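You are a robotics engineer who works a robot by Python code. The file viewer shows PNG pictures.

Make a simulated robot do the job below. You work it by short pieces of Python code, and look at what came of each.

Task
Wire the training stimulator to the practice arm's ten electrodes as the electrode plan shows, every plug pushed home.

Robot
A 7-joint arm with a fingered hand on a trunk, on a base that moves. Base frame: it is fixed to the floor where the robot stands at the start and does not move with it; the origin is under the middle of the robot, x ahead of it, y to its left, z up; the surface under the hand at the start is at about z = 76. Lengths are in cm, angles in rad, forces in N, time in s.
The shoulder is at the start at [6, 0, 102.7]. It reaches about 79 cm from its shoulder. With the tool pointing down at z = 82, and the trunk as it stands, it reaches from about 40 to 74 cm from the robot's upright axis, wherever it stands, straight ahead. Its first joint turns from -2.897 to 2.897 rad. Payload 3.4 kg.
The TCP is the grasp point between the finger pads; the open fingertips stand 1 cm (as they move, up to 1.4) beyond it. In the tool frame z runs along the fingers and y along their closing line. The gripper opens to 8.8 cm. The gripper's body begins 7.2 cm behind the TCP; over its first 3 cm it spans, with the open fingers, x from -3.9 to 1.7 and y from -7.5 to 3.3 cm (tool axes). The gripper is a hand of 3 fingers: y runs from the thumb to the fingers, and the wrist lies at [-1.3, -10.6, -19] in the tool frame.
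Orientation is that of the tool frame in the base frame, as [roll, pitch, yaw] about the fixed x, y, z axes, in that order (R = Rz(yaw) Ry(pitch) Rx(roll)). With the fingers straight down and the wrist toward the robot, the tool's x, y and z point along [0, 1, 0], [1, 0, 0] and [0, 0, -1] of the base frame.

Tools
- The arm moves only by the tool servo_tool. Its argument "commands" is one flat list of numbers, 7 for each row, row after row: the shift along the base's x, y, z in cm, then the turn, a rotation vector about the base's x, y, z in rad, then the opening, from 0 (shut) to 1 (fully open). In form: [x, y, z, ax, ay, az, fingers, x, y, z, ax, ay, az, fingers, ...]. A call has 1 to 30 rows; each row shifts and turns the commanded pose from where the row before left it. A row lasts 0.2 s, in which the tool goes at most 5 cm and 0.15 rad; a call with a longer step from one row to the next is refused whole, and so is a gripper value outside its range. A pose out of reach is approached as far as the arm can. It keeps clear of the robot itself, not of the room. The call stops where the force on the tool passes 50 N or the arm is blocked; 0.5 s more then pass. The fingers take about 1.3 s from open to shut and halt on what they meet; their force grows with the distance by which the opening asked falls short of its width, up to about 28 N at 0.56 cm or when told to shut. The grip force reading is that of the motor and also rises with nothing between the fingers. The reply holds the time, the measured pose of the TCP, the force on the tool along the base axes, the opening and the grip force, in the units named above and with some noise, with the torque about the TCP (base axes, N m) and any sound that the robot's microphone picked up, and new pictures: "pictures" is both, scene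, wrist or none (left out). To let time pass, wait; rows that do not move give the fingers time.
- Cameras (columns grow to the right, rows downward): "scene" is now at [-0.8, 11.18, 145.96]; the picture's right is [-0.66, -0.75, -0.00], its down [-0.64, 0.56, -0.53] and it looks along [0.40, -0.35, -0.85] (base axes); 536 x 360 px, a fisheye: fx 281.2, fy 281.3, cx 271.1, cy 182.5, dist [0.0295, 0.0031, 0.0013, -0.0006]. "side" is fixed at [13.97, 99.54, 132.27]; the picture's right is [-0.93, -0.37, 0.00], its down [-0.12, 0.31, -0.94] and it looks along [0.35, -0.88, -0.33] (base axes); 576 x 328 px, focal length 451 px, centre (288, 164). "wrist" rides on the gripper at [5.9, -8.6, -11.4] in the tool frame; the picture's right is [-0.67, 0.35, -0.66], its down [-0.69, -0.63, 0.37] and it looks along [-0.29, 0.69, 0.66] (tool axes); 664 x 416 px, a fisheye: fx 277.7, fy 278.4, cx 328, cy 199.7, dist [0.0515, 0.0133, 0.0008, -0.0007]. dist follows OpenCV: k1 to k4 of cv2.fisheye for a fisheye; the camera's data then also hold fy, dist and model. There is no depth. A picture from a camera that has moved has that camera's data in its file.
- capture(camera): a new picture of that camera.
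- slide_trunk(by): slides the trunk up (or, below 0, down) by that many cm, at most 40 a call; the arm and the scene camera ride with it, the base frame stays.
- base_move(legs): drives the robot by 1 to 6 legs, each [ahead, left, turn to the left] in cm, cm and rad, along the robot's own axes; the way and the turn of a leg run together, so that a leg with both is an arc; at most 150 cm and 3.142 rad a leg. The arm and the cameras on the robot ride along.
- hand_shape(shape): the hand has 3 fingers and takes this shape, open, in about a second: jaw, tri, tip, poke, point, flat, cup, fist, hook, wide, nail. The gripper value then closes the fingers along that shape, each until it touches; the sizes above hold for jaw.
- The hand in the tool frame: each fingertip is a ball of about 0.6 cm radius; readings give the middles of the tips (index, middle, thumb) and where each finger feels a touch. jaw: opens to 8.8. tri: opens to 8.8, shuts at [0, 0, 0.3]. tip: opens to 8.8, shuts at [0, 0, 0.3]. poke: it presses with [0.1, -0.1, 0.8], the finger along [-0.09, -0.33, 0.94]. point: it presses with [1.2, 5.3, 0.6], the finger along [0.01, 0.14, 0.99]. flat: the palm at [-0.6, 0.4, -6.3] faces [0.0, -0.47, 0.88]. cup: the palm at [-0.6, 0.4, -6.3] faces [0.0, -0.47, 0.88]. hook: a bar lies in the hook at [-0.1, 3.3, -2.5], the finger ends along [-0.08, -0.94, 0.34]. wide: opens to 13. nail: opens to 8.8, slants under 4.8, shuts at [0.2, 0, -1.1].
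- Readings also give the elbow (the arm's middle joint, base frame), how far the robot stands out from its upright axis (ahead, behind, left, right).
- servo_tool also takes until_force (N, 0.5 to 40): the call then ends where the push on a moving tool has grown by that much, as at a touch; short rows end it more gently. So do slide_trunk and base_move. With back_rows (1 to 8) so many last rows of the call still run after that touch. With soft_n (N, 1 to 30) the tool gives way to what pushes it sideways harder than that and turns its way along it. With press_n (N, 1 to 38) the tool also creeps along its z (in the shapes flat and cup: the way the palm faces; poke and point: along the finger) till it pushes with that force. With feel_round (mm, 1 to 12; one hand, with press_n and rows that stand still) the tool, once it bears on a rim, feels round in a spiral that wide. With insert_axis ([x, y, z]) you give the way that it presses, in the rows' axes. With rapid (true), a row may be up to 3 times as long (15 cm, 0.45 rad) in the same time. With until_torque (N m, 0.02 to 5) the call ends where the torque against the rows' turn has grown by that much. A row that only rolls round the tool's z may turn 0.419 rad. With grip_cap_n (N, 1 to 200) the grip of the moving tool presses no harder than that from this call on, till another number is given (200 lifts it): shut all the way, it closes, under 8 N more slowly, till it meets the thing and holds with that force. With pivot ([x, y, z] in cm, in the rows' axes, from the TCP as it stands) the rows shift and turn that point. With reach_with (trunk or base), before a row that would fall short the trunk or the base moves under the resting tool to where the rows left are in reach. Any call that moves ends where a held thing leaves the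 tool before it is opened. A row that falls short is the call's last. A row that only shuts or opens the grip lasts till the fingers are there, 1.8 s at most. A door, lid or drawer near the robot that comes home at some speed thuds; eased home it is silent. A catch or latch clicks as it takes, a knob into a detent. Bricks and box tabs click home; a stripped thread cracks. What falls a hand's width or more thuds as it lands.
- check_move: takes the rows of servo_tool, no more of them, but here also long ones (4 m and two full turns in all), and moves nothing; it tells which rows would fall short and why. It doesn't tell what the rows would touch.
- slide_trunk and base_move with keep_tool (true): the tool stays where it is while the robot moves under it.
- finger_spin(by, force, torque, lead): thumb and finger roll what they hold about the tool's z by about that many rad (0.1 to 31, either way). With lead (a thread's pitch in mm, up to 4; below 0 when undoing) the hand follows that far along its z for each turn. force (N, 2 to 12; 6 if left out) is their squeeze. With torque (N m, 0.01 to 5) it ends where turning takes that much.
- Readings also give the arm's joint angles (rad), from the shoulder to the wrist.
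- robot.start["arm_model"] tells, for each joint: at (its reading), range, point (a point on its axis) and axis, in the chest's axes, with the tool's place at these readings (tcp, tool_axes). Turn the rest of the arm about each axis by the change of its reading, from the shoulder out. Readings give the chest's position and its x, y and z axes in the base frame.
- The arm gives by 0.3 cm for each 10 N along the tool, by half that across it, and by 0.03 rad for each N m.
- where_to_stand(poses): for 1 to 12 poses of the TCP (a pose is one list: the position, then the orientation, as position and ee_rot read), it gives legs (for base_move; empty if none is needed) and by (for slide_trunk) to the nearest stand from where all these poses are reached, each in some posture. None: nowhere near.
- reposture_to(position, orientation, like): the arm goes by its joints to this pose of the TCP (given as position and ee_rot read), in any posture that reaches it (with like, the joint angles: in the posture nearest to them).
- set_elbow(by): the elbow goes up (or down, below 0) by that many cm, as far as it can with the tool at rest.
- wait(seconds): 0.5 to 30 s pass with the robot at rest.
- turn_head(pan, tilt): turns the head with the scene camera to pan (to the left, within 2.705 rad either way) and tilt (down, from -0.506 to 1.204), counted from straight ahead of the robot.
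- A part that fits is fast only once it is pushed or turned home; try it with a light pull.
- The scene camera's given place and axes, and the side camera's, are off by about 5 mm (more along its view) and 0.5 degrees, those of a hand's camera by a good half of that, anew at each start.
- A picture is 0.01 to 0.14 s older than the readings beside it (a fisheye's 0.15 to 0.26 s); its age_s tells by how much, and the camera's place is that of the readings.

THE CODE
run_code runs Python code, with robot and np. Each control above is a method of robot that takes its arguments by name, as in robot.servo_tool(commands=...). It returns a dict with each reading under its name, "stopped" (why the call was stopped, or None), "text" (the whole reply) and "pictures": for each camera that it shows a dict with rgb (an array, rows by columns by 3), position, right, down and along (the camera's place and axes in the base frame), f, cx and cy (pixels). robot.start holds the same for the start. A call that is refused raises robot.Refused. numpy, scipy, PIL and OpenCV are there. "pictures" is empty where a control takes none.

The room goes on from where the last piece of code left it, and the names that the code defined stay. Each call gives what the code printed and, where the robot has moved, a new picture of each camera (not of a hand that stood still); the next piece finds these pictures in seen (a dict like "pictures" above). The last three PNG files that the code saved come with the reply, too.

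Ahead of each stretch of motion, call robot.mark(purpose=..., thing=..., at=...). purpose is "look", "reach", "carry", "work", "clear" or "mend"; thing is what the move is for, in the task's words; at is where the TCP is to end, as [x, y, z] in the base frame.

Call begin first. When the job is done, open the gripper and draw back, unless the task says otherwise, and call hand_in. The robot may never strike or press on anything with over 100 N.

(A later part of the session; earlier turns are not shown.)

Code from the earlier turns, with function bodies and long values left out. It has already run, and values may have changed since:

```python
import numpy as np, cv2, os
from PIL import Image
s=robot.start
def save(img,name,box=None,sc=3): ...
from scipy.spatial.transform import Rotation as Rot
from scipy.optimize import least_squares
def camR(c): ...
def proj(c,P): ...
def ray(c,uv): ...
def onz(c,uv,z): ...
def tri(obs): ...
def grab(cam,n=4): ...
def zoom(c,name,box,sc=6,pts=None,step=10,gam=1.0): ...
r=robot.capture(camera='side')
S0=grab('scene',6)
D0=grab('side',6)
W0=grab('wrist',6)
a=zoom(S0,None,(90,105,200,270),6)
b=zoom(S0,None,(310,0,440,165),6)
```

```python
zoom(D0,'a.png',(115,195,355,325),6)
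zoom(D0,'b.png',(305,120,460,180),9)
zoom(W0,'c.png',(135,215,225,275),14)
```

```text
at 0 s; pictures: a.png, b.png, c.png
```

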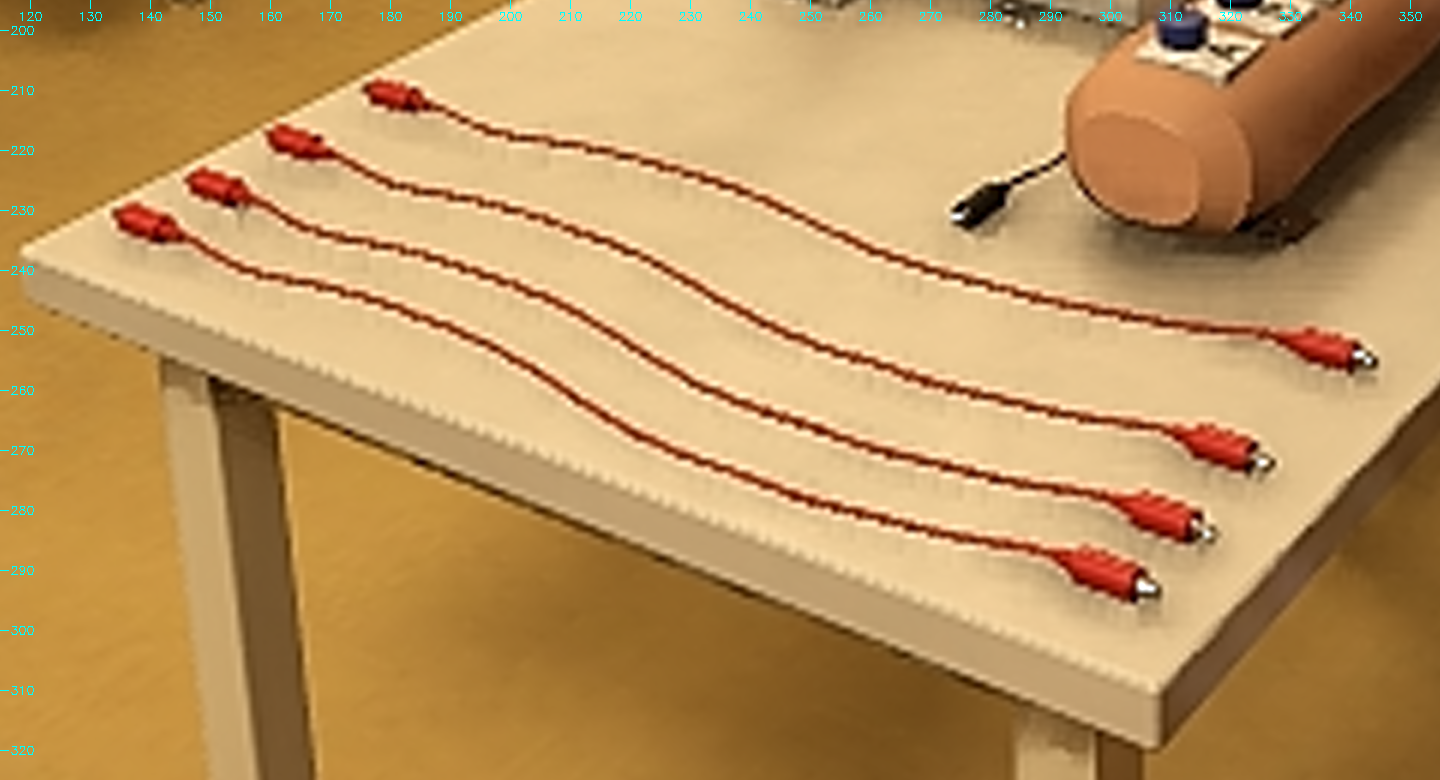

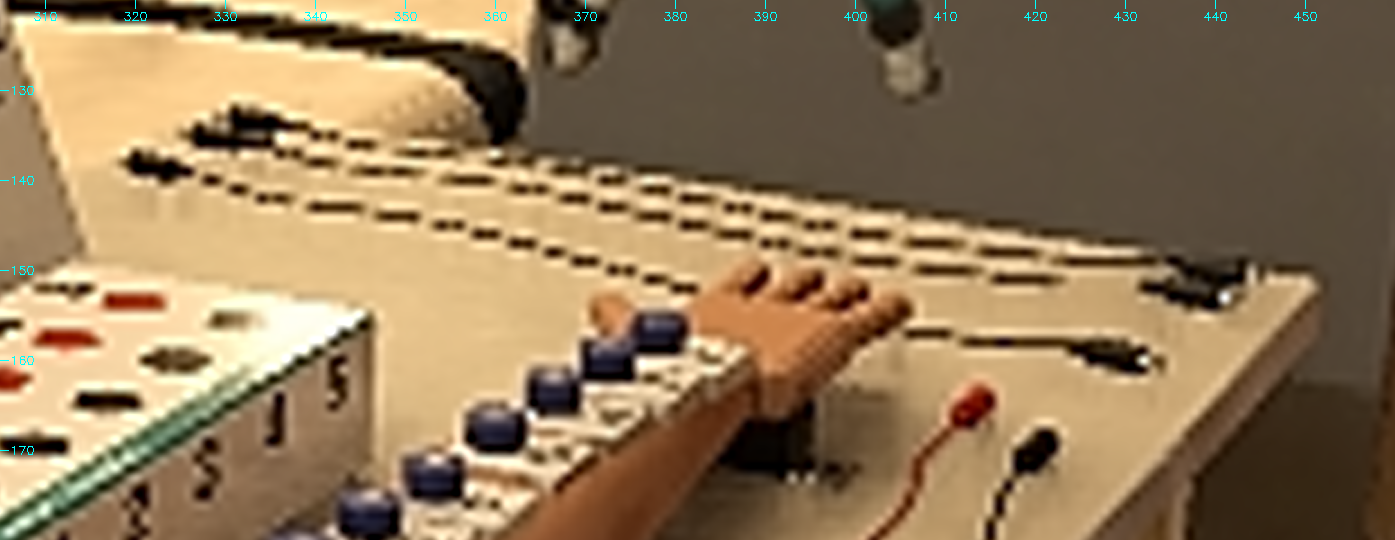

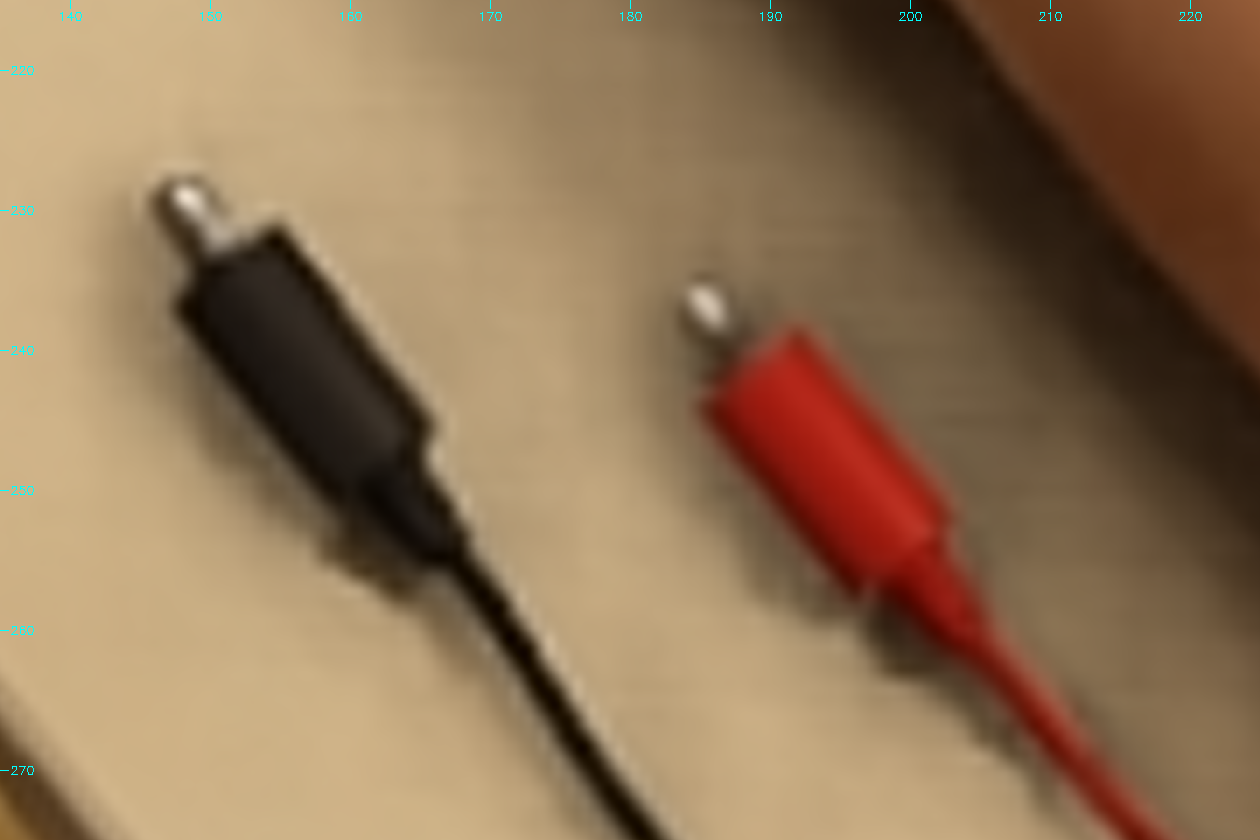

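```python
OW=dict(A=(192,101.6),B=(214.2,133.2),C=(237.4,166.4),D=(262.2,199.2),E=(286.6,231.6),F=(309.4,262.2),H=(353.4,313.4),J=(371.1,335.6),K=(386.4,354.4),r1=(336.8,169.4),b1=(324.4,180.8),tbl=(335,144.4),tfl=(298.6,173.6),bfl=(279,188),tfr=(396,301),
 L1n=(82,127),L2n=(60.8,83),L3n=(47.2,60.6),L4n=(39.2,43.8),L1f=(280,56),L2f=(267,39),L3f=(255.2,25.4),L4f=(246.8,15),FBl=(156.8,242.1),FRl=(194.1,248.2),R1f=(456.7,305),R2f=(464.1,317.9),R3f=(469,324.7),Tfl=(248,8.6),pbl=(304.2,137.2),ptl=(437,40),Mr=(362.5,314))
OS=dict(A=(189.6,162.9),B=(206.4,155.4),C=(223.3,148.6),D=(239.4,141),E=(255.6,134.6),F=(270.6,129.1),H=(299,116.9),J=(312.6,112),r1=(224.9,103.3),r2=(239.3,97.6),r3=(253.3,92.4),b1=(231,111.3),b2=(245.7,105.3),tbl=(209.3,100.4),tfl=(226.1,123.9),bfl=(227.9,135.3),
 L1n=(186.2,221.2),L2n=(159.3,234.5),L3n=(144,243.3),L4n=(131.7,249.7),L1f=(136.8,120.3),L2f=(122.2,126.5),L3f=(110.7,132.8),L4f=(101.3,137.2),FRl=(252.1,177.6),FBl=(246.9,192),Ml=(173.1,170.7),Mr=(302.9,112.3),R3n=(415.8,107.2),R2n=(410.2,110.2),R3f=(339.3,46.8),Tnl=(126.7,269.2),Tfl=(93,137.5),Tnr=(426.2,113.3),pbl=(197.7,116.3),ptl=(168,25))
OD=dict(A=(312,197.9),B=(321.4,191.3),C=(330.1,186.1),D=(338.4,180.3),E=(346,175.4),F=(353.1,171.3),G=(360,166),H=(366.6,162),J=(372.4,158.6),K=(378.3,155.4),r1=(287.3,171.9),r2=(296,166.9),r3=(304.4,162),r4=(312.3,157.6),r5=(319.9,153.4),b1=(300.1,174.6),b2=(308.7,169.4),b3=(316.9,164.6),b4=(324.4,160),b5=(331.4,155.4),tbl=(267.4,173.3),tfl=(305.7,181.4),bfl=(304.9,199.3),tfr=(346.4,155),
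 L1n=(336.3,253.3),L2n=(319.3,269.8),L3n=(309.3,281.2),L4n=(299.5,290.3),L1f=(180,210.7),L2f=(163.8,218.3),L3f=(150.5,225.8),L4f=(138.5,231.7),Ml=(278.3,229.2),FRl=(361.1,214.6),FBl=(367.7,222.7),FRr=(413.1,165),FBr=(420.3,169.7),R1n=(429.7,159.7),R2n=(438.7,152.7),R3n=(440.8,150.2),R1f=(321.7,138.3),R2f=(328.9,135.1),R3f=(333.3,133.2),Tfl=(118.3,237),Tnl=(308.3,310.5),Tnr=(451.4,151.1),pbl=(254.5,195.5),ptl=(219.5,91),ptr=(290.5,74))
def adj(c,p):
    c=dict(c);R=Rot.from_rotvec(p[3:6]).as_matrix();c['position']=c['position']+p[:3]
    for k in('right','down','along'):c[k]=R@c[k]
    return c
cams=[W0,S0,D0];OB=[OW,OS,OD]
names=[k for k in set(OW)|set(OS)|set(OD) if sum(k in o for o in OB)>=2];names.sort()
P0=np.array([tri([(c,np.array(o[k])) for c,o in zip(cams,OB) if k in o])[0] for k in names])
plugn=[i for i,k in enumerate(names) if k[0] in 'LRM' or k[:2] in('FB','FR')]
def res(x):
    cs=[adj(c,x[6*i:6*i+6]) for i,c in enumerate(cams)];P=x[19:].reshape(-1,3);r=[]
    for c,o in zip(cs,OB):
        idx=[i for i,k in enumerate(names) if k in o]
        r.append(((proj(c,P[idx])-np.array([o[names[i]] for i in idx]))/0.4).ravel())
    for i,sg in enumerate((0.55,1,1)): r+= [x[6*i:6*i+3]/(0.4*sg),x[6*i+3:6*i+6]/(0.007*sg)]
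    r.append((P[plugn,2]-x[18])/0.05)
    return np.concatenate(r)
sol=least_squares(res,np.r_[np.zeros(18),76.6,P0.ravel()],loss='soft_l1');x=sol.x
print(x[:18].reshape(3,6),x[18],np.sqrt(np.mean(sol.fun**2)))
PT=dict(zip(names,x[19:].reshape(-1,3)))
for k in names:print(k,PT[k])
W0a,S0a,D0a=[adj(c,x[6*i:6*i+6]) for i,c in enumerate(cams)]
for k in ['r4','r5','b3','b4','b5']:print(k,onz(D0a,OD[k],PT['r1'][2]))
for k in ['FRr','FBr','R1n']:print(k,onz(D0a,OD[k],x[18]))
print('G',onz(D0a,OD['G'],PT['F'][2]),'ptr',onz(D0a,OD['ptr'],PT['ptl'][2]))
```

```text
[[-0.118 -0.033 -0.064 -0.001  0.     0.   ]
 [ 0.445  0.1    0.015 -0.009 -0.001  0.001]
 [ 0.047  0.01   0.214  0.003  0.001  0.002]] 76.70505904160696 0.4850180599839328
A [47.564 -1.449 85.641]
B [46.645 -6.563 85.538]
C [ 45.755 -11.654  85.231]
D [ 44.828 -16.76   85.203]
E [ 43.909 -21.892  84.974]
F [ 43.005 -27.008  84.575]
FBl [ 34.46  -10.567  76.692]
FRl [ 37.276 -14.773  76.698]
H [ 41.158 -37.107  84.616]
J [ 40.288 -42.418  84.146]
K [ 39.318 -47.378  83.886]
L1f [86.209  1.894 76.699]
L1n [38.043  8.105 76.704]
L2f [87.527  7.741 76.705]
L2n [39.777 16.322 76.7  ]
L3f [88.109 12.75  76.702]
L3n [40.329 21.319 76.707]
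L4f [88.876 16.683 76.709]
L4n [41.023 25.247 76.715]
Ml [55.553  2.143 76.72 ]
Mr [ 47.155 -46.081  76.706]
R1f [ 70.787 -83.513  76.705]
R2f [ 69.315 -89.526  76.706]
R2n [ 21.527 -81.477  76.706]
R3f [ 68.815 -93.636  76.71 ]
R3n [ 20.932 -85.403  76.703]
Tfl [93.105 19.566 75.819]
Tnl [37.564 29.597 75.864]
Tnr [ 16.617 -87.511  75.997]
b1 [ 58.924 -23.604  82.524]
b2 [ 58.064 -29.142  82.505]
bfl [ 55.697 -19.2    76.517]
pbl [ 71.404 -16.73   76.087]
ptl [ 83.327 -18.869 107.818]
r1 [ 63.618 -24.485  82.536]
r2 [ 62.746 -29.98   82.46 ]
r3 [ 61.716 -35.31   82.523]
tbl [ 69.136 -21.559  82.239]
tfl [ 55.553 -19.177  82.466]
tfr [ 50.531 -48.225  82.274]
r4 [ 60.734 -40.639  82.536]
r5 [ 59.722 -46.044  82.536]
b3 [ 56.997 -34.358  82.536]
b4 [ 56.085 -39.738  82.536]
b5 [ 55.282 -45.381  82.536]
FRr [ 28.955 -62.59   76.705]
FBr [ 25.931 -58.409  76.705]
R1n [ 23.84  -71.064  76.705]
G [ 42.238 -32.622  84.575] ptr [ 76.223 -59.455 107.818]
at 0 s; pictures: none, as the robot has not moved
```

```python
AM=s['arm_model'];q0=np.array(AM['at']);AX=np.array(AM['axis']);AX/=np.linalg.norm(AX,axis=1)[:,None];PO=np.array(AM['point']);QR=np.array(AM['range'])
U_,_,V_=np.linalg.svd(np.array(AM['tool_axes']).T);RT0=U_@V_;PT0=np.array(AM['tcp'])
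KK=[np.array([[0,-a[2],a[1]],[a[2],0,-a[0]],[-a[1],a[0],0]]) for a in AX];KK2=[k@k for k in KK]
def fk(q):
    R=np.eye(3);t=np.zeros(3);ps=[];ax=[]
    for i in range(7):
        ps.append(R@PO[i]+t);ax.append(R@AX[i]);d=q[i]-q0[i]
        Ri=np.eye(3)+np.sin(d)*KK[i]+(1-np.cos(d))*KK2[i]
        t=t+R@(PO[i]-Ri@PO[i]);R=R@Ri
    return R@PT0+t,R@RT0,np.array(ps),np.array(ax)
print(fk(np.zeros(7)))
TH=np.radians(-10.15);RU=Rot.from_rotvec([0,0,TH]).as_matrix()
def T(p): return np.asarray(p,float)@RU      # base -> table axes
def Bs(p): return np.asarray(p,float)@RU.T   # table -> base axes
for k in names: print(k,T(PT[k]).round(1),end=' | ')
zoom(D0,'a.png',(345,0,576,328),4,gam=0.7,step=20)
zoom(S0,'b.png',(170,0,536,360),3.5,gam=0.7,step=20)
zoom(D0,'c.png',(355,20,475,140),9,gam=0.6)
```

```text
(array([ 9.095,  1.214, 78.663]), array([[ 0.   , -0.798,  0.602],
       [ 1.   , -0.   , -0.   ],
       [ 0.   ,  0.602,  0.798]]), array([[  6.07 ,  -0.03 , -15.32 ],
       [  6.078,  -0.031,   0.03 ],
       [  6.089,  -0.037,   7.839],
       [  9.523,  -0.043,  26.066],
       [  6.105,  -0.045,  36.02 ],
       [  6.124,  -0.057,  57.137],
       [  6.125,  -0.056,  64.135]]), array([[-0.001,  0.   , -1.   ],
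       [-0.   ,  1.   ,  0.   ],
       [ 0.001, -0.   ,  1.   ],
       [ 0.   ,  1.   ,  0.   ],
       [ 0.001, -0.   ,  1.   ],
       [-0.   ,  1.   ,  0.   ],
       [ 0.001, -0.   ,  1.   ]]))
A [47.1  7.  85.6] | B [47.1  1.8 85.5] | C [47.1 -3.4 85.2] | D [47.1 -8.6 85.2] | E [ 47.1 -13.8  85. ] | F [ 47.1 -19.   84.6] | FBl [35.8 -4.3 76.7] | FRl [39.3 -8.  76.7] | H [ 47.1 -29.3  84.6] | J [ 47.1 -34.7  84.1] | K [ 47.1 -39.7  83.9] | L1f [84.5 17.1 76.7] | L1n [36.  14.7 76.7] | L2f [84.8 23.  76.7] | L2n [36.3 23.1 76.7] | L3f [84.5 28.1 76.7] | L3n [35.9 28.1 76.7] | L4f [84.5 32.1 76.7] | L4n [35.9 32.1 76.7] | Ml [54.3 11.9 76.7] | Mr [ 54.5 -37.   76.7] | R1f [ 84.4 -69.7  76.7] | R2f [ 84.  -75.9  76.7] | R2n [ 35.5 -76.4  76.7] | R3f [ 84.2 -80.   76.7] | R3n [ 35.7 -80.4  76.7] | Tfl [88.2 35.7 75.8] | Tnl [31.8 35.8 75.9] | Tnr [ 31.8 -83.2  76. ] | b1 [ 62.2 -12.9  82.5] | b2 [ 62.3 -18.5  82.5] | bfl [58.2 -9.1 76.5] | pbl [73.2 -3.9 76.1] | ptl [ 85.3  -3.9 107.8] | r1 [ 66.9 -12.9  82.5] | r2 [ 67.  -18.5  82.5] | r3 [ 67.  -23.9  82.5] | tbl [71.9 -9.  82.2] | tfl [58.1 -9.1 82.5] | tfr [ 58.2 -38.6  82.3] |
at 0 s; pictures: a.png, b.png, c.png
```

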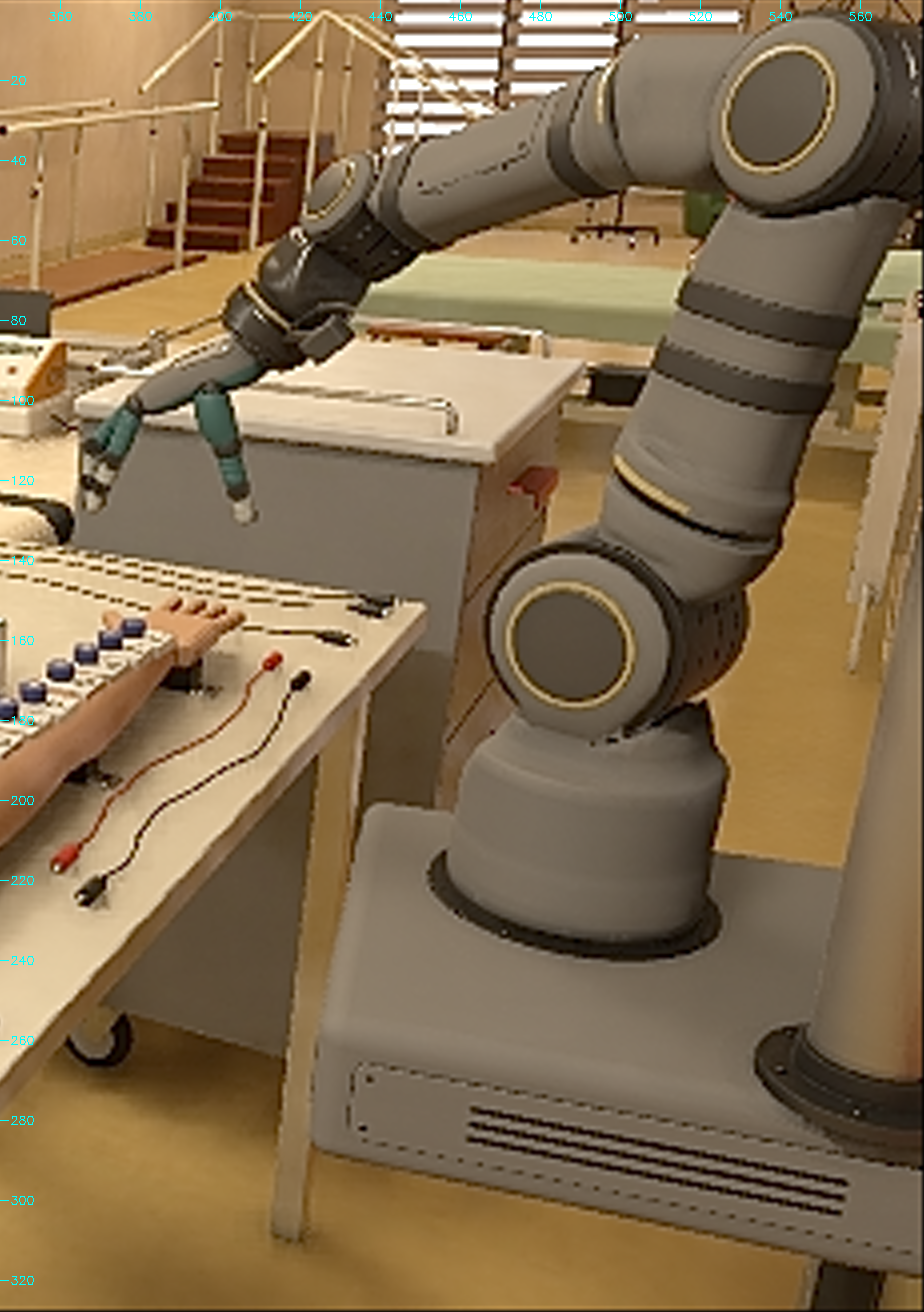

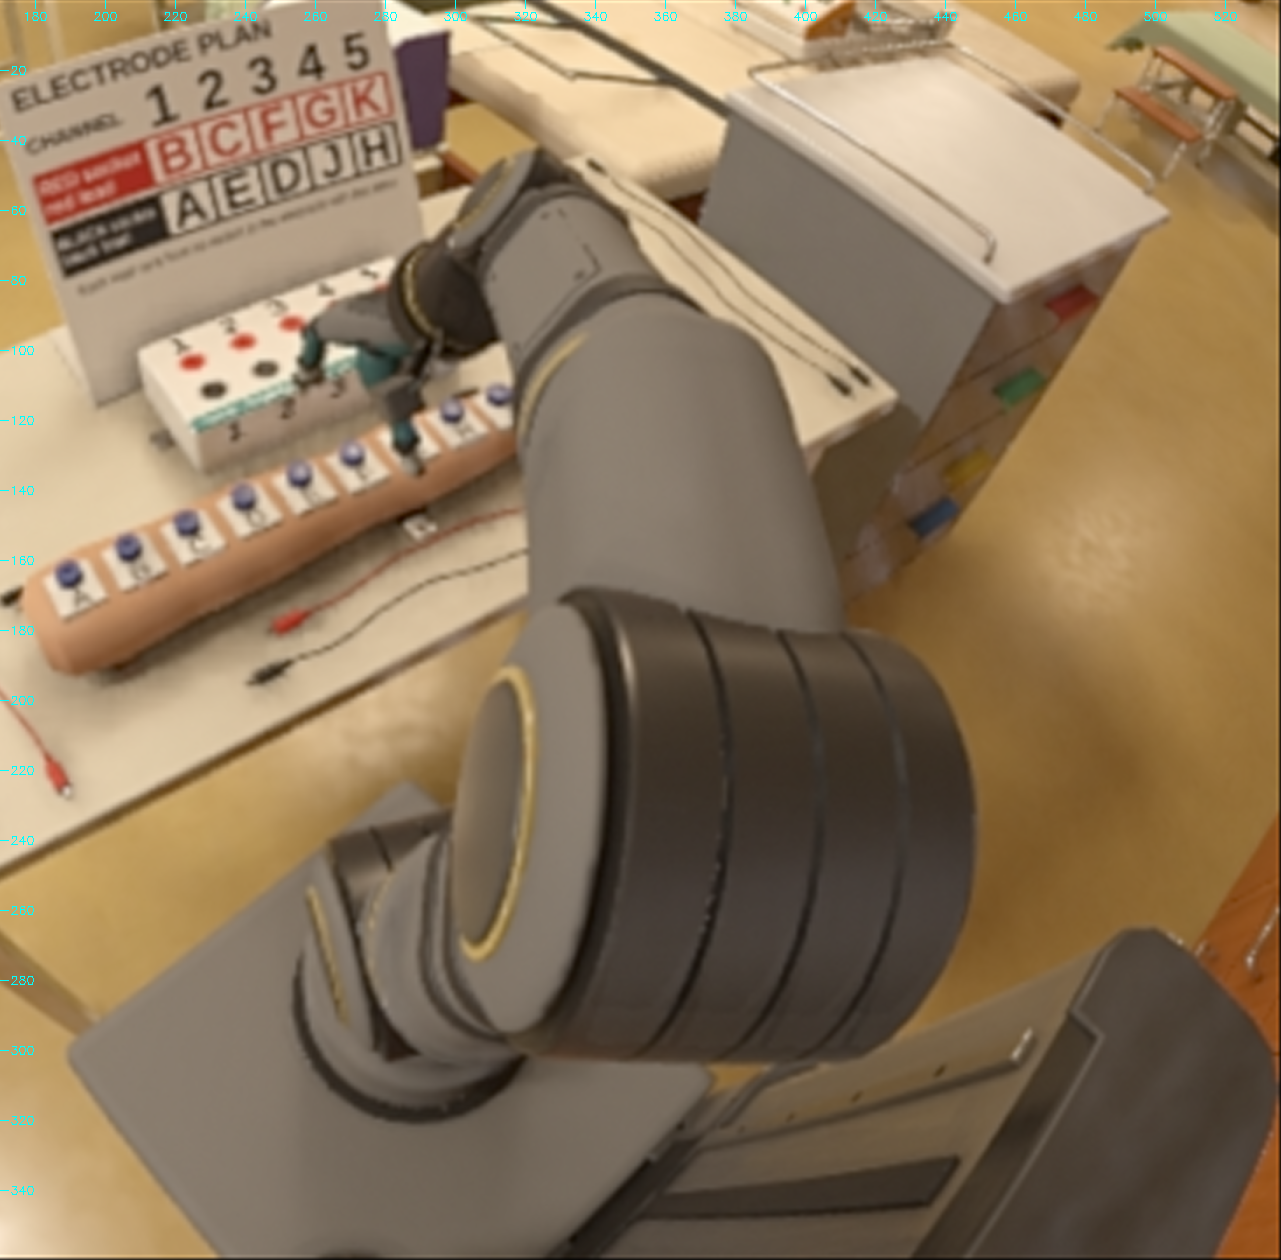

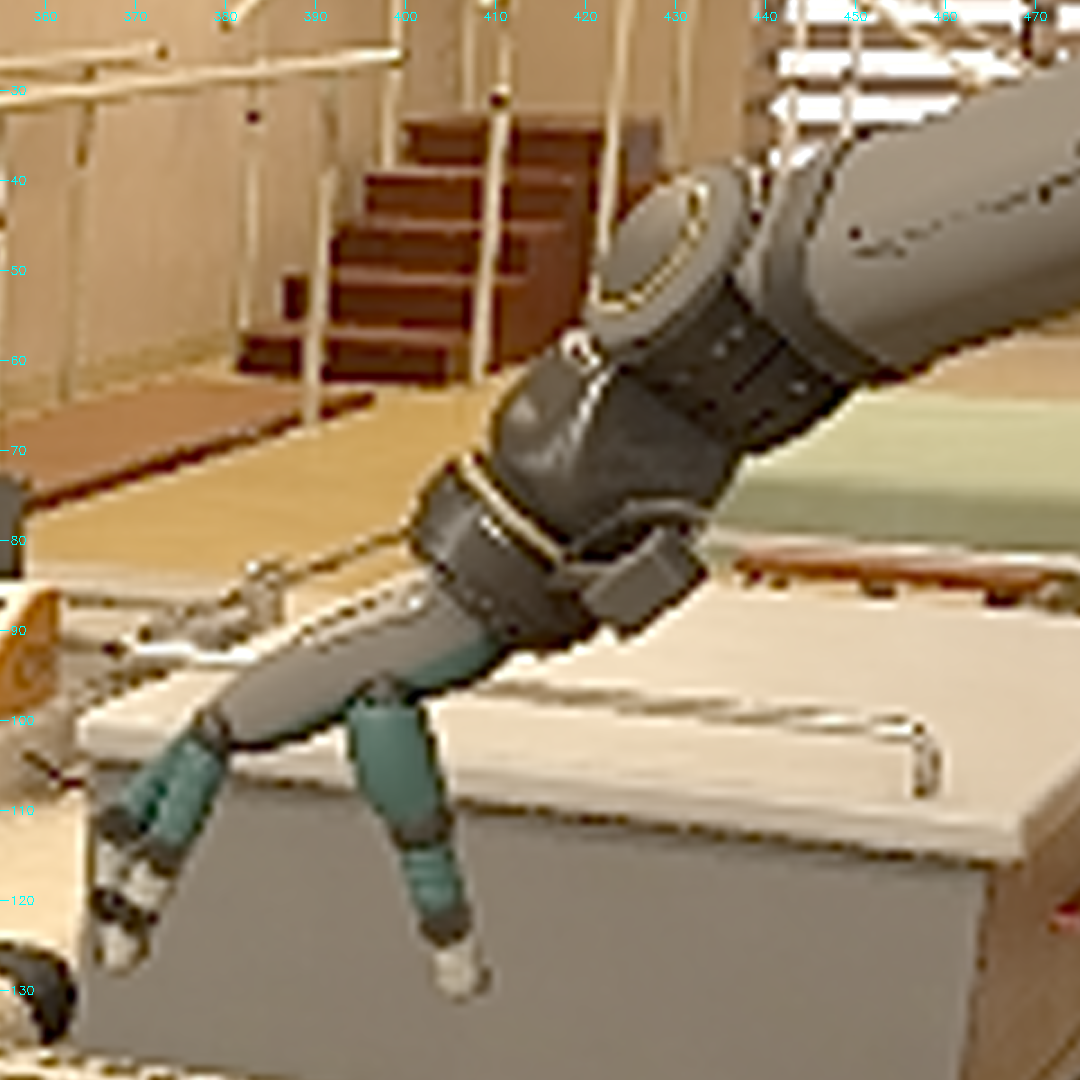

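```python
A_=np.array
print('platFL',tri([(S0a,A_((189.4,300))),(D0a,A_((424.5,258.7)))]))
print('platFR',tri([(S0a,A_((285.7,223.7))),(D0a,A_((437.5,201)))]))
for a,b in [((456.6,86.6),(468,115.5)),((377.7,28),(364,102.5))]:
    p=tri([(S0a,A_(a)),(D0a,A_(b))]);print('trolley',T(p[0]),p[1])
for a,b in [((412,358),(372,153.5)),((423,393),(388.5,150.5))]:
    p=tri([(W0a,A_(a)),(D0a,A_(b))]);print('prhand',T(p[0]),p[1])
for uv in [(139,125),(143,140),(160,90),(175,89),(193,92),(214,116),(160,160),(190,195),(222,235),(270,280),(320,335),(370,375),(240,152),(290,222)]:
    print(uv,T(onz(W0a,uv,80.5)).round(1),end='; ')
print()
def Rof(r): return Rot.from_euler('xyz',r['ee_rot']).as_matrix()
Rs=Rof(s);ps=A_(s['position'])
def toolplane(c,uv,x=0):
    d=Rs.T@ray(c,uv);o=Rs.T@(c['position']-ps);return o+d*(x-o[0])/d[0]
for nm,px in dict(thumbtip=(462,975),thumbj1=(440,925),thumbj2=(420,830),thumbbase=(380,700),idxtip=(120,950),idxj=(125,830),knuckle=(210,725),palmmid=(340,660),palm0=(460,610),flangeA=(410,540),flangeB=(560,655),flangeC=(465,455),wr=(720,320),wrtop=(720,160),wrbot=(800,430)).items():
    print(nm,toolplane(D0a,(355+px[0]/9,20+px[1]/9)).round(1))
for px in [(580,590),(620,635),(710,575),(670,525),(710,515)]: print('cam',toolplane(D0a,(355+px[0]/9,20+px[1]/9),5.9).round(1))
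print(proj(D0a,ps+A_(s['fingertips'])@Rs.T), proj(W0a,ps+A_(s['fingertips'])@Rs.T))
print(Rs.T@(W0['position']-ps), camR(W0)@Rs)
```

```text
platFL (array([17.429, 18.604, 85.703]), [array([-0.5, -0.8]), array([1. , 0.5])])
platFR (array([17.22 , -8.954, 86.518]), [array([-0.3, -0.5]), array([0.6, 0.3])])
trolley [ 29.13  -93.38   89.161] [array([-0., -0.]), array([0., 0.])]
trolley [ 75.423 -93.975  89.469] [array([0. , 0.1]), array([-0.1, -0.1])]
prhand [ 53.673 -51.058  80.273] [array([-0.2,  0.2]), array([-0.1, -0.1])]
prhand [ 50.298 -59.764  79.569] [array([ 0.2, -0.3]), array([0.2, 0.1])]
(139, 125) [41.6  9.3 80.5]; (143, 140) [40.9  7.1 80.5]; (160, 90) [47.5 13.5 80.5]; (175, 89) [49.8 12.8 80.5]; (193, 92) [52.3 11.3 80.5]; (214, 116) [52.9  6.1 80.5]; (160, 160) [41.3  3.6 80.5]; (190, 195) [41.8 -2.4 80.5]; (222, 235) [41.9 -9.  80.5]; (270, 280) [ 43.1 -17.7  80.5]; (320, 335) [ 42.9 -28.9  80.5]; (370, 375) [ 44.1 -41.6  80.5]; (240, 152) [52.8 -0.9 80.5]; (290, 222) [ 52.1 -14.   80.5]; 
thumbtip [ 0.  -4.8  0.2]
thumbj1 [ 0.  -4.1 -1.2]
thumbj2 [ 0.  -3.3 -3.9]
thumbbase [ 0.  -1.8 -7.6]
idxtip [0.  5.2 0.5]
idxj [ 0.   5.3 -3.2]
knuckle [ 0.   3.  -6.5]
palmmid [ 0.  -0.6 -8.7]
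palm0 [  0.   -3.9 -10.3]
flangeA [  0.   -2.3 -12.2]
flangeB [ 0.  -6.7 -9.3]
flangeC [  0.   -3.6 -14.7]
wr [  0.  -10.1 -18.6]
wrtop [  0.   -9.6 -22.8]
wrbot [  0.  -12.4 -15.8]
cam [  5.9  -7.6 -12.1]
cam [  5.9  -8.8 -11. ]
cam [  5.9 -10.9 -12.7]
cam [  5.9  -9.8 -13.9]
cam [  5.9 -10.7 -14.2]
[[369.269 125.052]
 [369.838 124.485]
 [407.111 128.018]] [[338.006 189.795]
 [350.022 203.814]
 [275.359 329.733]]
[  5.863  -8.508 -11.445] [[-0.67   0.348 -0.656]
 [-0.685 -0.629  0.367]
 [-0.285  0.695  0.66 ]]
at 0 s; pictures: none, as the robot has not moved
```

```python
Z=A_([0,0,1.]);X=A_([1.,0,0]);Y=A_([0,1.,0])
p00,R00,ps00,_=fk(np.zeros(7))
SH=A_([6.08,-0.03,0.03]);EL=ps00[3]-SH;FA=ps00[5]-ps00[3];EL[1]=0;FA[1]=0;WT=R00.T@(ps00[5]-p00)
def Ry(a): return Rot.from_rotvec(np.outer(np.atleast_1d(a),Y)).as_matrix()
def Rz(a): return Rot.from_rotvec(np.outer(np.atleast_1d(a),Z)).as_matrix()
def wrap(a): return (a+np.pi)%(2*np.pi)-np.pi
def zyz(R,sg):
    b=sg*np.arccos(np.clip(R[:,2,2],-1,1));a=np.arctan2(sg*R[:,1,2],sg*R[:,0,2]);c=np.arctan2(sg*R[:,2,1],-sg*R[:,2,0]);return a,b,c
SW=np.radians(np.arange(-100,101,5.))
def ik(p,R,sw=SW):
    # p,R in chest frame; returns q[branch,sw,7], elbow[sw], wrist
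    w=p+R@WT-SH;D=np.linalg.norm(w);l1=np.linalg.norm(EL);l2=np.linalg.norm(FA)
    c=(D*D-l1*l1-l2*l2)/(2*l1*l2)
    if abs(c)>1:return None
    q4=np.arccos(c)+np.arctan2(EL[0],EL[2])-np.arctan2(FA[0],FA[2])
    R4=Ry(q4)[0];w0=EL+R4@FA;a0=w0/np.linalg.norm(w0);F0=np.stack([a0,Y,np.cross(a0,Y)],1)
    a=w/D;n=np.cross(Z,a);n/=np.linalg.norm(n);F=np.stack([a,n,np.cross(a,n)],1)
    Rsh=Rot.from_rotvec(np.outer(sw,a)).as_matrix()@(F@F0.T)
    Rw=np.transpose(Rsh@R4,(0,2,1))@(R@R00.T);out=[]
    for s1 in(1,-1):
        a1,b1,c1=zyz(Rsh,s1)
        for s2 in(1,-1):
            a2,b2,c2=zyz(Rw,s2);out.append(np.stack([-a1,b1,c1,np.full(len(sw),q4),a2,b2,c2],1))
    return A_(out),Rsh@EL+SH,w+SH
def marg(q): return np.minimum(q-QR[:,0],QR[:,1]-q).min(-1)
def hand_sph(w=1.6):
    return A_([[0,-w,.3,.6],[0,-.85*w-.5,-1.3,.85],[.3,-.5*w-1.2,-3.9,1.1],[.5,-2.3,-5.8,1.5],[.5,-1.8,-7.6,1.4],
    [0,w,.3,.6],[.2,w+.7,-1.3,.85],[.4,.5*w+2.3,-3.3,.95],[.6,3,-6.5,1.1],[-1.4,3,-6.5,1.1],[-1.4,.5*w+2.3,-3.3,.95],
    [-.5,-.6,-8.7,2],[-1,-3.9,-10.3,2.5],[-1.3,-5.3,-11.8,3.2],[-1.3,-7.5,-15,3.5],[-1.3,-10.6,-19,4.6],[6.3,-9.3,-12.4,2.1]])
def sdbox(P,lo,hi):
    d=np.maximum(A_(lo)-P,P-A_(hi));return np.linalg.norm(np.maximum(d,0),axis=-1)+np.minimum(d.max(-1),0)
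SOCK={k:A_([47.1,6.97-5.19*i,z]) for i,(k,z) in enumerate(zip('ABCDEFGHJK',[85.64,85.54,85.25,85.2,84.97,84.6,84.6,84.6,84.15,83.9]))}
for i in range(5): SOCK['r%d'%(i+1)]=A_([66.95,-12.9-5.5*i,82.5]);SOCK['b%d'%(i+1)]=A_([62.2,-12.9-5.5*i,82.5])
FILLED=[]
def sdf(P,table=True,filled=None):
    ds=[sdbox(P,(58.1,-38.7,70),(72,-9,82.5)),sdbox(P,(29,-140,0),(76,-93,92)),sdbox(P,(42,-60,76),(54,-44,82.5))]
    if table: ds.append(sdbox(P,(31.8,-83.3,72),(88.2,35.8,76)))
    v=np.clip(P[...,1],-43,7.5);rr=np.interp(v,[-43,-15,7],[3.4,4.8,5.3]);zc=np.interp(v,[-43,7],[82.6,84.3])-rr
    ds.append(np.sqrt((P[...,0]-47)**2+(P[...,1]-v)**2+(P[...,2]-zc)**2)-rr)
    ds.append(np.sqrt((P[...,0]-47.1)**2+(P[...,1]-np.clip(P[...,1],-39.7,7))**2+(P[...,2]-np.interp(v,[-40,7],[82.9,84.6]))**2)-1.3)
    e1=A_([12.1,0,31.8]);L=np.linalg.norm(e1);e1/=L;e2=A_([e1[2],0,-e1[0]]);Q=P-A_([73.2,0,76])
    ds.append(sdbox(np.stack([Q@e1,Q[...,1],Q@e2],-1),(0,-45.5,0),(L,-3.8,3)))
    for k in (FILLED if filled is None else filled):
        c=SOCK[k];ds.append(np.sqrt((P[...,0]-c[0])**2+(P[...,1]-c[1])**2+(P[...,2]-np.clip(P[...,2],c[2],c[2]+3.5))**2)-.65)
    return np.min(ds,0)
def hclear(p,R,w=1.6,filled=None,skip=(0,1,5,6)):
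    H=hand_sph(w);d=sdf(p+H[:,:3]@R.T,filled=filled)-H[:,3]
    d2=sdf(p+H[:,:3]@R.T,False,filled)-H[:,3];d[list(skip)]=d2[list(skip)]+1
    return d.min(),int(d.argmin())
def Rpick(ang,opt,a):
    d=A_([np.cos(np.radians(ang)),np.sin(np.radians(ang)),0]);a=np.radians(a)
    z=-Z*np.cos(a)+d*np.sin(a);x=opt*(d*np.cos(a)+Z*np.sin(a));return np.stack([x,np.cross(z,x),z],1)
def Rins(ang,opt,a):
    h=A_([np.cos(np.radians(ang)),np.sin(np.radians(ang)),0]);a=np.radians(a)
    z=-Z*np.sin(a)+h*np.cos(a);x=opt*(-Z*np.cos(a)-h*np.sin(a));return np.stack([x,np.cross(z,x),z],1)
def tochest(p,R,st):
    Rb=Rz(np.radians(st[2]))[0];return Rb.T@(p-A_([st[0],st[1],st[3]])),Rb.T@R,Rb
def rate(p,R,st,filled=None):
    pc,Rc,Rb=tochest(p,R,st);o=ik(pc,Rc)
    if o is None:return None
    q,e,w=o;m=marg(q);t=np.linspace(0,1,5)[:,None,None]
    fa=e[None]*(1-t)+w*t;cl=(sdf(fa@Rb.T+A_([st[0],st[1],st[3]]),filled=filled)-np.linspace(6.5,4.5,5)[:,None]).min(0)
    own=min(np.hypot(*(w-SH)[:2])-17,sdbox(w,(-30,-10,-24),(17.5,19,-16.5))-6)
    return q,m,np.minimum(cl,own)
def best(p,R,st,swmax=60,filled=None):
    o=rate(p,R,st,filled)
    if o is None:return -1,None
    q,m,cl=o;sc=np.minimum(m,cl[None]/5);sc[:,np.abs(SW)>np.radians(swmax)]=-9
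    i=np.unravel_index(sc.argmax(),sc.shape);return sc[i],q[i]
o=ik(*fk(q0)[:2]);print(o[0].reshape(-1,7)[np.abs(o[0].reshape(-1,7)-q0).sum(1).argmin()],q0,np.degrees(SW[np.abs(o[0]-q0).sum(2).min(0).argmin()]))
PL=dict(Ml=(54.3,11.9,90),Mr=(54.5,-37,-90),FRl=(39.3,-8,90),FRr=(39.5,-56.5,-90),FBl=(35.8,-4.3,90),FBr=(35.8,-52.9,-90),L1n=(36,14.7,180),L2n=(36.3,23.1,180),L4n=(35.9,32.1,180),L1f=(84.5,17.1,0),L4f=(84.5,32.1,0),R1n=(36,-65.7,180),R3n=(35.7,-80.4,180),R1f=(84.4,-69.7,0),R3f=(84.2,-80,0))
vs=np.arange(-70,51,10)
print(' '*24,vs)
for k,(u,v,ang) in PL.items():
  for opt in(1,-1):
    R=Rpick(ang,opt,45);p=A_([u,v,76.7])-R@A_([0,0,.3]);hc=hclear(p,R)
    for bu in(0,11):
        print('%4s %2d hc%5.1f(%2d) bu%2d'%(k,opt,hc[0],hc[1],bu),' '.join('%3d'%(10*max(-.9,best(p,R,(bu,bv,0,102.65))[0])) for bv in vs))
```

```text
[ 0.405 -0.36  -0.411  2.247  0.442  0.817 -1.063] [ 0.454 -0.353 -0.37   2.247  0.466  0.824 -1.083] 10.0
                         [-70 -60 -50 -40 -30 -20 -10   0  10  20  30  40  50]
  Ml  1 hc -2.6(13) bu 0  -9  -9  -9   0   0   0   0   0   0   0   0  -9  -9
  Ml  1 hc -2.6(13) bu11  -9  -9   0   0   0   0   0   0   0   0   0   0  -9
  Ml -1 hc -1.8( 7) bu 0  -9  -9  -9  -9  -9  -9  -9  -9  -9  -9  -9  -9  -9
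  Ml -1 hc -1.8( 7) bu11  -9  -9  -9  -9   4   5   4   4   3   2  -9  -9  -9
  Mr  1 hc -1.5(12) bu 0  -9  -9  -9  -9  -9  -9  -9  -9  -9  -9  -9  -9  -9
  Mr  1 hc -1.5(12) bu11  -9  -9   0   2   4   4   4   4  -9  -9  -9  -9  -9
  Mr -1 hc -3.5(16) bu 0  -9   5   5   5   5   5   5   5   5  -9  -9  -9  -9
  Mr -1 hc -3.5(16) bu11   5   5   5   4   2   2   3   5   5   5  -9  -9  -9
 FRl  1 hc -1.2( 7) bu 0   7  10   6   3   1   1   2   4   8   8  -9  -9  -9
 FRl  1 hc -1.2( 7) bu11   8   7   3  -5  -6  -9  -3   2   5   8   5  -9  -9
 FRl -1 hc -3.7(16) bu 0  -9  -9   4   4   4   4   4   3   0  -9  -9  -9  -9
 FRl -1 hc -3.7(16) bu11  -9   4   4   4   4   4   4   4   3   1  -9  -9  -9
 FRr  1 hc -1.5(12) bu 0   1   3   3   3   3   3   3  -9  -9  -9  -9  -9  -9
 FRr  1 hc -1.5(12) bu11   3   3   3   3   3   3   3   3  -9  -9  -9  -9  -9
 FRr -1 hc -1.6( 8) bu 0   5   2   1   0   2   4   8   9  -9  -9  -9  -9  -9
 FRr -1 hc -1.6( 8) bu11   3  -1  -7  -9   0   2   5  10   6  -9  -9  -9  -9
 FBl  1 hc  1.3(10) bu 0   6  10   6   3   0   0   0   2   5   9   6  -9  -9
 FBl  1 hc  1.3(10) bu11   7   9   4  -4  -6  -9  -9   0   3   8   6  -9  -9
 FBl -1 hc -3.7(16) bu 0  -9  -9   3   3   3   3   3   3   2   0  -9  -9  -9
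 FBl -1 hc -3.7(16) bu11  -9   3   3   3   3   3   3   3   3   3   0  -9  -9
 FBr  1 hc -1.1(13) bu 0   1   1   1   1   1   1   1   1  -9  -9  -9  -9  -9
 FBr  1 hc -1.1(13) bu11   1   1   1   1   1   1   1   1  -9  -9  -9  -9  -9
 FBr -1 hc  2.0( 7) bu 0   5   2   0   0   0   2   5  10   7  -9  -9  -9  -9
 FBr -1 hc  2.0( 7) bu11   3  -1  -8  -9  -8   0   4   8   8  -9  -9  -9  -9
 L1n  1 hc -2.7(14) bu 0  -9  -9  -9  -9  -9   0   0   0   0   0   0  -9  -9
 L1n  1 hc -2.7(14) bu11  -9  -9  -9   0   0   0   0   0   0   0   0   0  -9
 L1n -1 hc  1.0( 8) bu 0  -9  -9  -9  -9  -9  -9   0   2   4   6   8   9   8
 L1n -1 hc  1.0( 8) bu11  -9  -9  -9  -9  -9   0   3   5   5   4   4   5   7
 L2n  1 hc  1.3(10) bu 0  -9  -9  -9  -9  -9   3   4   4   4   4   4   1  -9
 L2n  1 hc  1.3(10) bu11  -9  -9  -9  -9   4   4   4   4   4   4   4   4   2
 L2n -1 hc  2.0( 7) bu 0  -9  -9  -9  -9  -9  -9  -9   0   3   5   6   8   8
 L2n -1 hc  2.0( 7) bu11  -9  -9  -9  -9  -9  -9   0   3   5   5   4   4   6
 L4n  1 hc  1.3(10) bu 0  -9  -9  -9  -9  -9  -9   6   8   8   7   5   4   1
 L4n  1 hc  1.3(10) bu11  -9  -9  -9  -9  -9   7   9   8   6   5   5   6   4
 L4n -1 hc  2.0( 7) bu 0  -9  -9  -9  -9  -9  -9  -9  -9   0   3   5   7   8
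 L4n -1 hc  2.0( 7) bu11  -9  -9  -9  -9  -9  -9  -9   0   3   5   5   4   4
 L1f  1 hc  1.3(10) bu 0  -9  -9  -9  -9  -9  -9  -9  -9  -9  -9  -9  -9  -9
 L1f  1 hc  1.3(10) bu11  -9  -9  -9  -9  -9  -9  -9  -9   3   6   7   6  -9
 L1f -1 hc  2.0( 7) bu 0  -9  -9  -9  -9  -9  -9  -9  -9  -9  -9  -9  -9  -9
 L1f -1 hc  2.0( 7) bu11  -9  -9  -9  -9  -9  -9  -9   6   6   2  -9  -9  -9
 L4f  1 hc  1.3(10) bu 0  -9  -9  -9  -9  -9  -9  -9  -9  -9  -9  -9  -9  -9
 L4f  1 hc  1.3(10) bu11  -9  -9  -9  -9  -9  -9  -9  -9  -9  -9   6   7   7
 L4f -1 hc  2.0( 7) bu 0  -9  -9  -9  -9  -9  -9  -9  -9  -9  -9  -9  -9  -9
 L4f -1 hc  2.0( 7) bu11  -9  -9  -9  -9  -9  -9  -9  -9   4   6   5  -9  -9
 R1n  1 hc  1.3(10) bu 0   6   4   2  -9  -9  -9  -9  -9  -9  -9  -9  -9  -9
 R1n  1 hc  1.3(10) bu11   5   6   5   2  -9  -9  -9  -9  -9  -9  -9  -9  -9
 R1n -1 hc -3.4(16) bu 0   5   6   8   8   8   6  -9  -9  -9  -9  -9  -9  -9
 R1n -1 hc -3.4(16) bu11   5   4   4   5   8   8   6  -9  -9  -9  -9  -9  -9
 R3n  1 hc -2.6(15) bu 0  -4  -4  -9  -9  -9  -9  -9  -9  -9  -9  -9  -9  -9
 R3n  1 hc -2.6(15) bu11  -4  -4  -4  -9  -9  -9  -9  -9  -9  -9  -9  -9  -9
 R3n -1 hc  2.0( 7) bu 0   7   8   9   8  -9  -9  -9  -9  -9  -9  -9  -9  -9
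 R3n -1 hc  2.0( 7) bu11   4   4   6   9   8  -9  -9  -9  -9  -9  -9  -9  -9
 R1f  1 hc  1.3(10) bu 0  -9  -9  -9  -9  -9  -9  -9  -9  -9  -9  -9  -9  -9
 R1f  1 hc  1.3(10) bu11   6   7   6  -9  -9  -9  -9  -9  -9  -9  -9  -9  -9
 R1f -1 hc  2.0( 7) bu 0  -9  -9  -9  -9  -9  -9  -9  -9  -9  -9  -9  -9  -9
 R1f -1 hc  2.0( 7) bu11   5  -9  -9  -9  -9  -9  -9  -9  -9  -9  -9  -9  -9
 R3f  1 hc  1.3(10) bu 0  -9  -9  -9  -9  -9  -9  -9  -9  -9  -9  -9  -9  -9
 R3f  1 hc  1.3(10) bu11   7   6  -9  -9  -9  -9  -9  -9  -9  -9  -9  -9  -9
 R3f -1 hc -2.2(15) bu 0  -9  -9  -9  -9  -9  -9  -9  -9  -9  -9  -9  -9  -9
 R3f -1 hc -2.2(15) bu11  -9  -9  -9  -9  -9  -9  -9  -9  -9  -9  -9  -9  -9
at 0 s; pictures: none, as the robot has not moved
```

```python
robot.mark(purpose='reach',thing='first lead plug (fingertip pinch shape)',at=[32.3,-18.3,102.0])
r=robot.hand_shape(shape='tip');print(r['text'])
W1=grab('wrist',3);D1=grab('side',3);S1=grab('scene',3)
zoom(W1,'a.png',(230,110,480,380),4,gam=0.6)
a=zoom(D1,None,(355,60,445,140),8,gam=0.6);b=zoom(S1,None,(240,65,320,145),8,gam=0.6);Image.fromarray(np.hstack([a,b])).save('b.png')
print(robot.check_move(commands=[20,0,0,0,0,0,1, 30,0,0,0,0,0,1]))
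```

```text
t: 0.9
position: [32.3, -18.37, 102.03]
ee_rot: [3.139, 0.0, 1.57]
wrist_force: [0.4, 0.9, 0.4]
torque: [0.0, -0.03, -0.02]
grip_width: 8.8
grasp_force: 0.1
shape: tip
fingertips: [[0.06, 4.88, 0.25], [-0.68, -0.26, -3.46], [0.02, -5.01, 0.13]]
joint angles: [0.454, -0.353, -0.372, 2.248, 0.468, 0.824, -1.084]
elbow: [0.11, 1.62, 128.2]
trunk travel left (down, up): [-50.0, 9.0]
robot x, y, heading: [0.14, -0.05, 0.001]
stands out: [38.0, 24.5, 23.7, 24.9]
chest position: [-0.11, 0.06, 102.65]
chest axes: [[1.0, 0.0, 0.0008], [0.0, 1.0, -0.0003], [-0.0008, 0.0003, 1.0]]
head pan, tilt: [-0.721, 1.014]
{'stopped': None, 'text': 'would fall short: row 2 (row 2: the arm is stretched; short by 14.9 cm and 0.0 rad; no clear posture reaches the last pose from here; it does with the base 20.0 cm ahead and 0.0 to the left; with reach_with the robot looks for a place from which the rows are in reach)\nfingertips at the last pose, as now bent (base frame): [[87.3, -18.3, 101.8], [82.1, -19.1, 105.5], [77.4, -18.4, 101.9]]', 'would fall short': 'row 2 (row 2: the arm is stretched; short by 14.9 cm and 0.0 rad; no clear posture reaches the last pose from here; it does with the base 20.0 cm ahead and 0.0 to the left; with reach_with the robot looks for a place from which the rows are in reach)', 'fingertips at the last pose, as now bent (base frame)': [[87.3, -18.3, 101.8], [82.1, -19.1, 105.5], [77.4, -18.4, 101.9]], 'pictures': {}}
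at 1 s; pictures: scene, wrist, side, a.png, b.png
```

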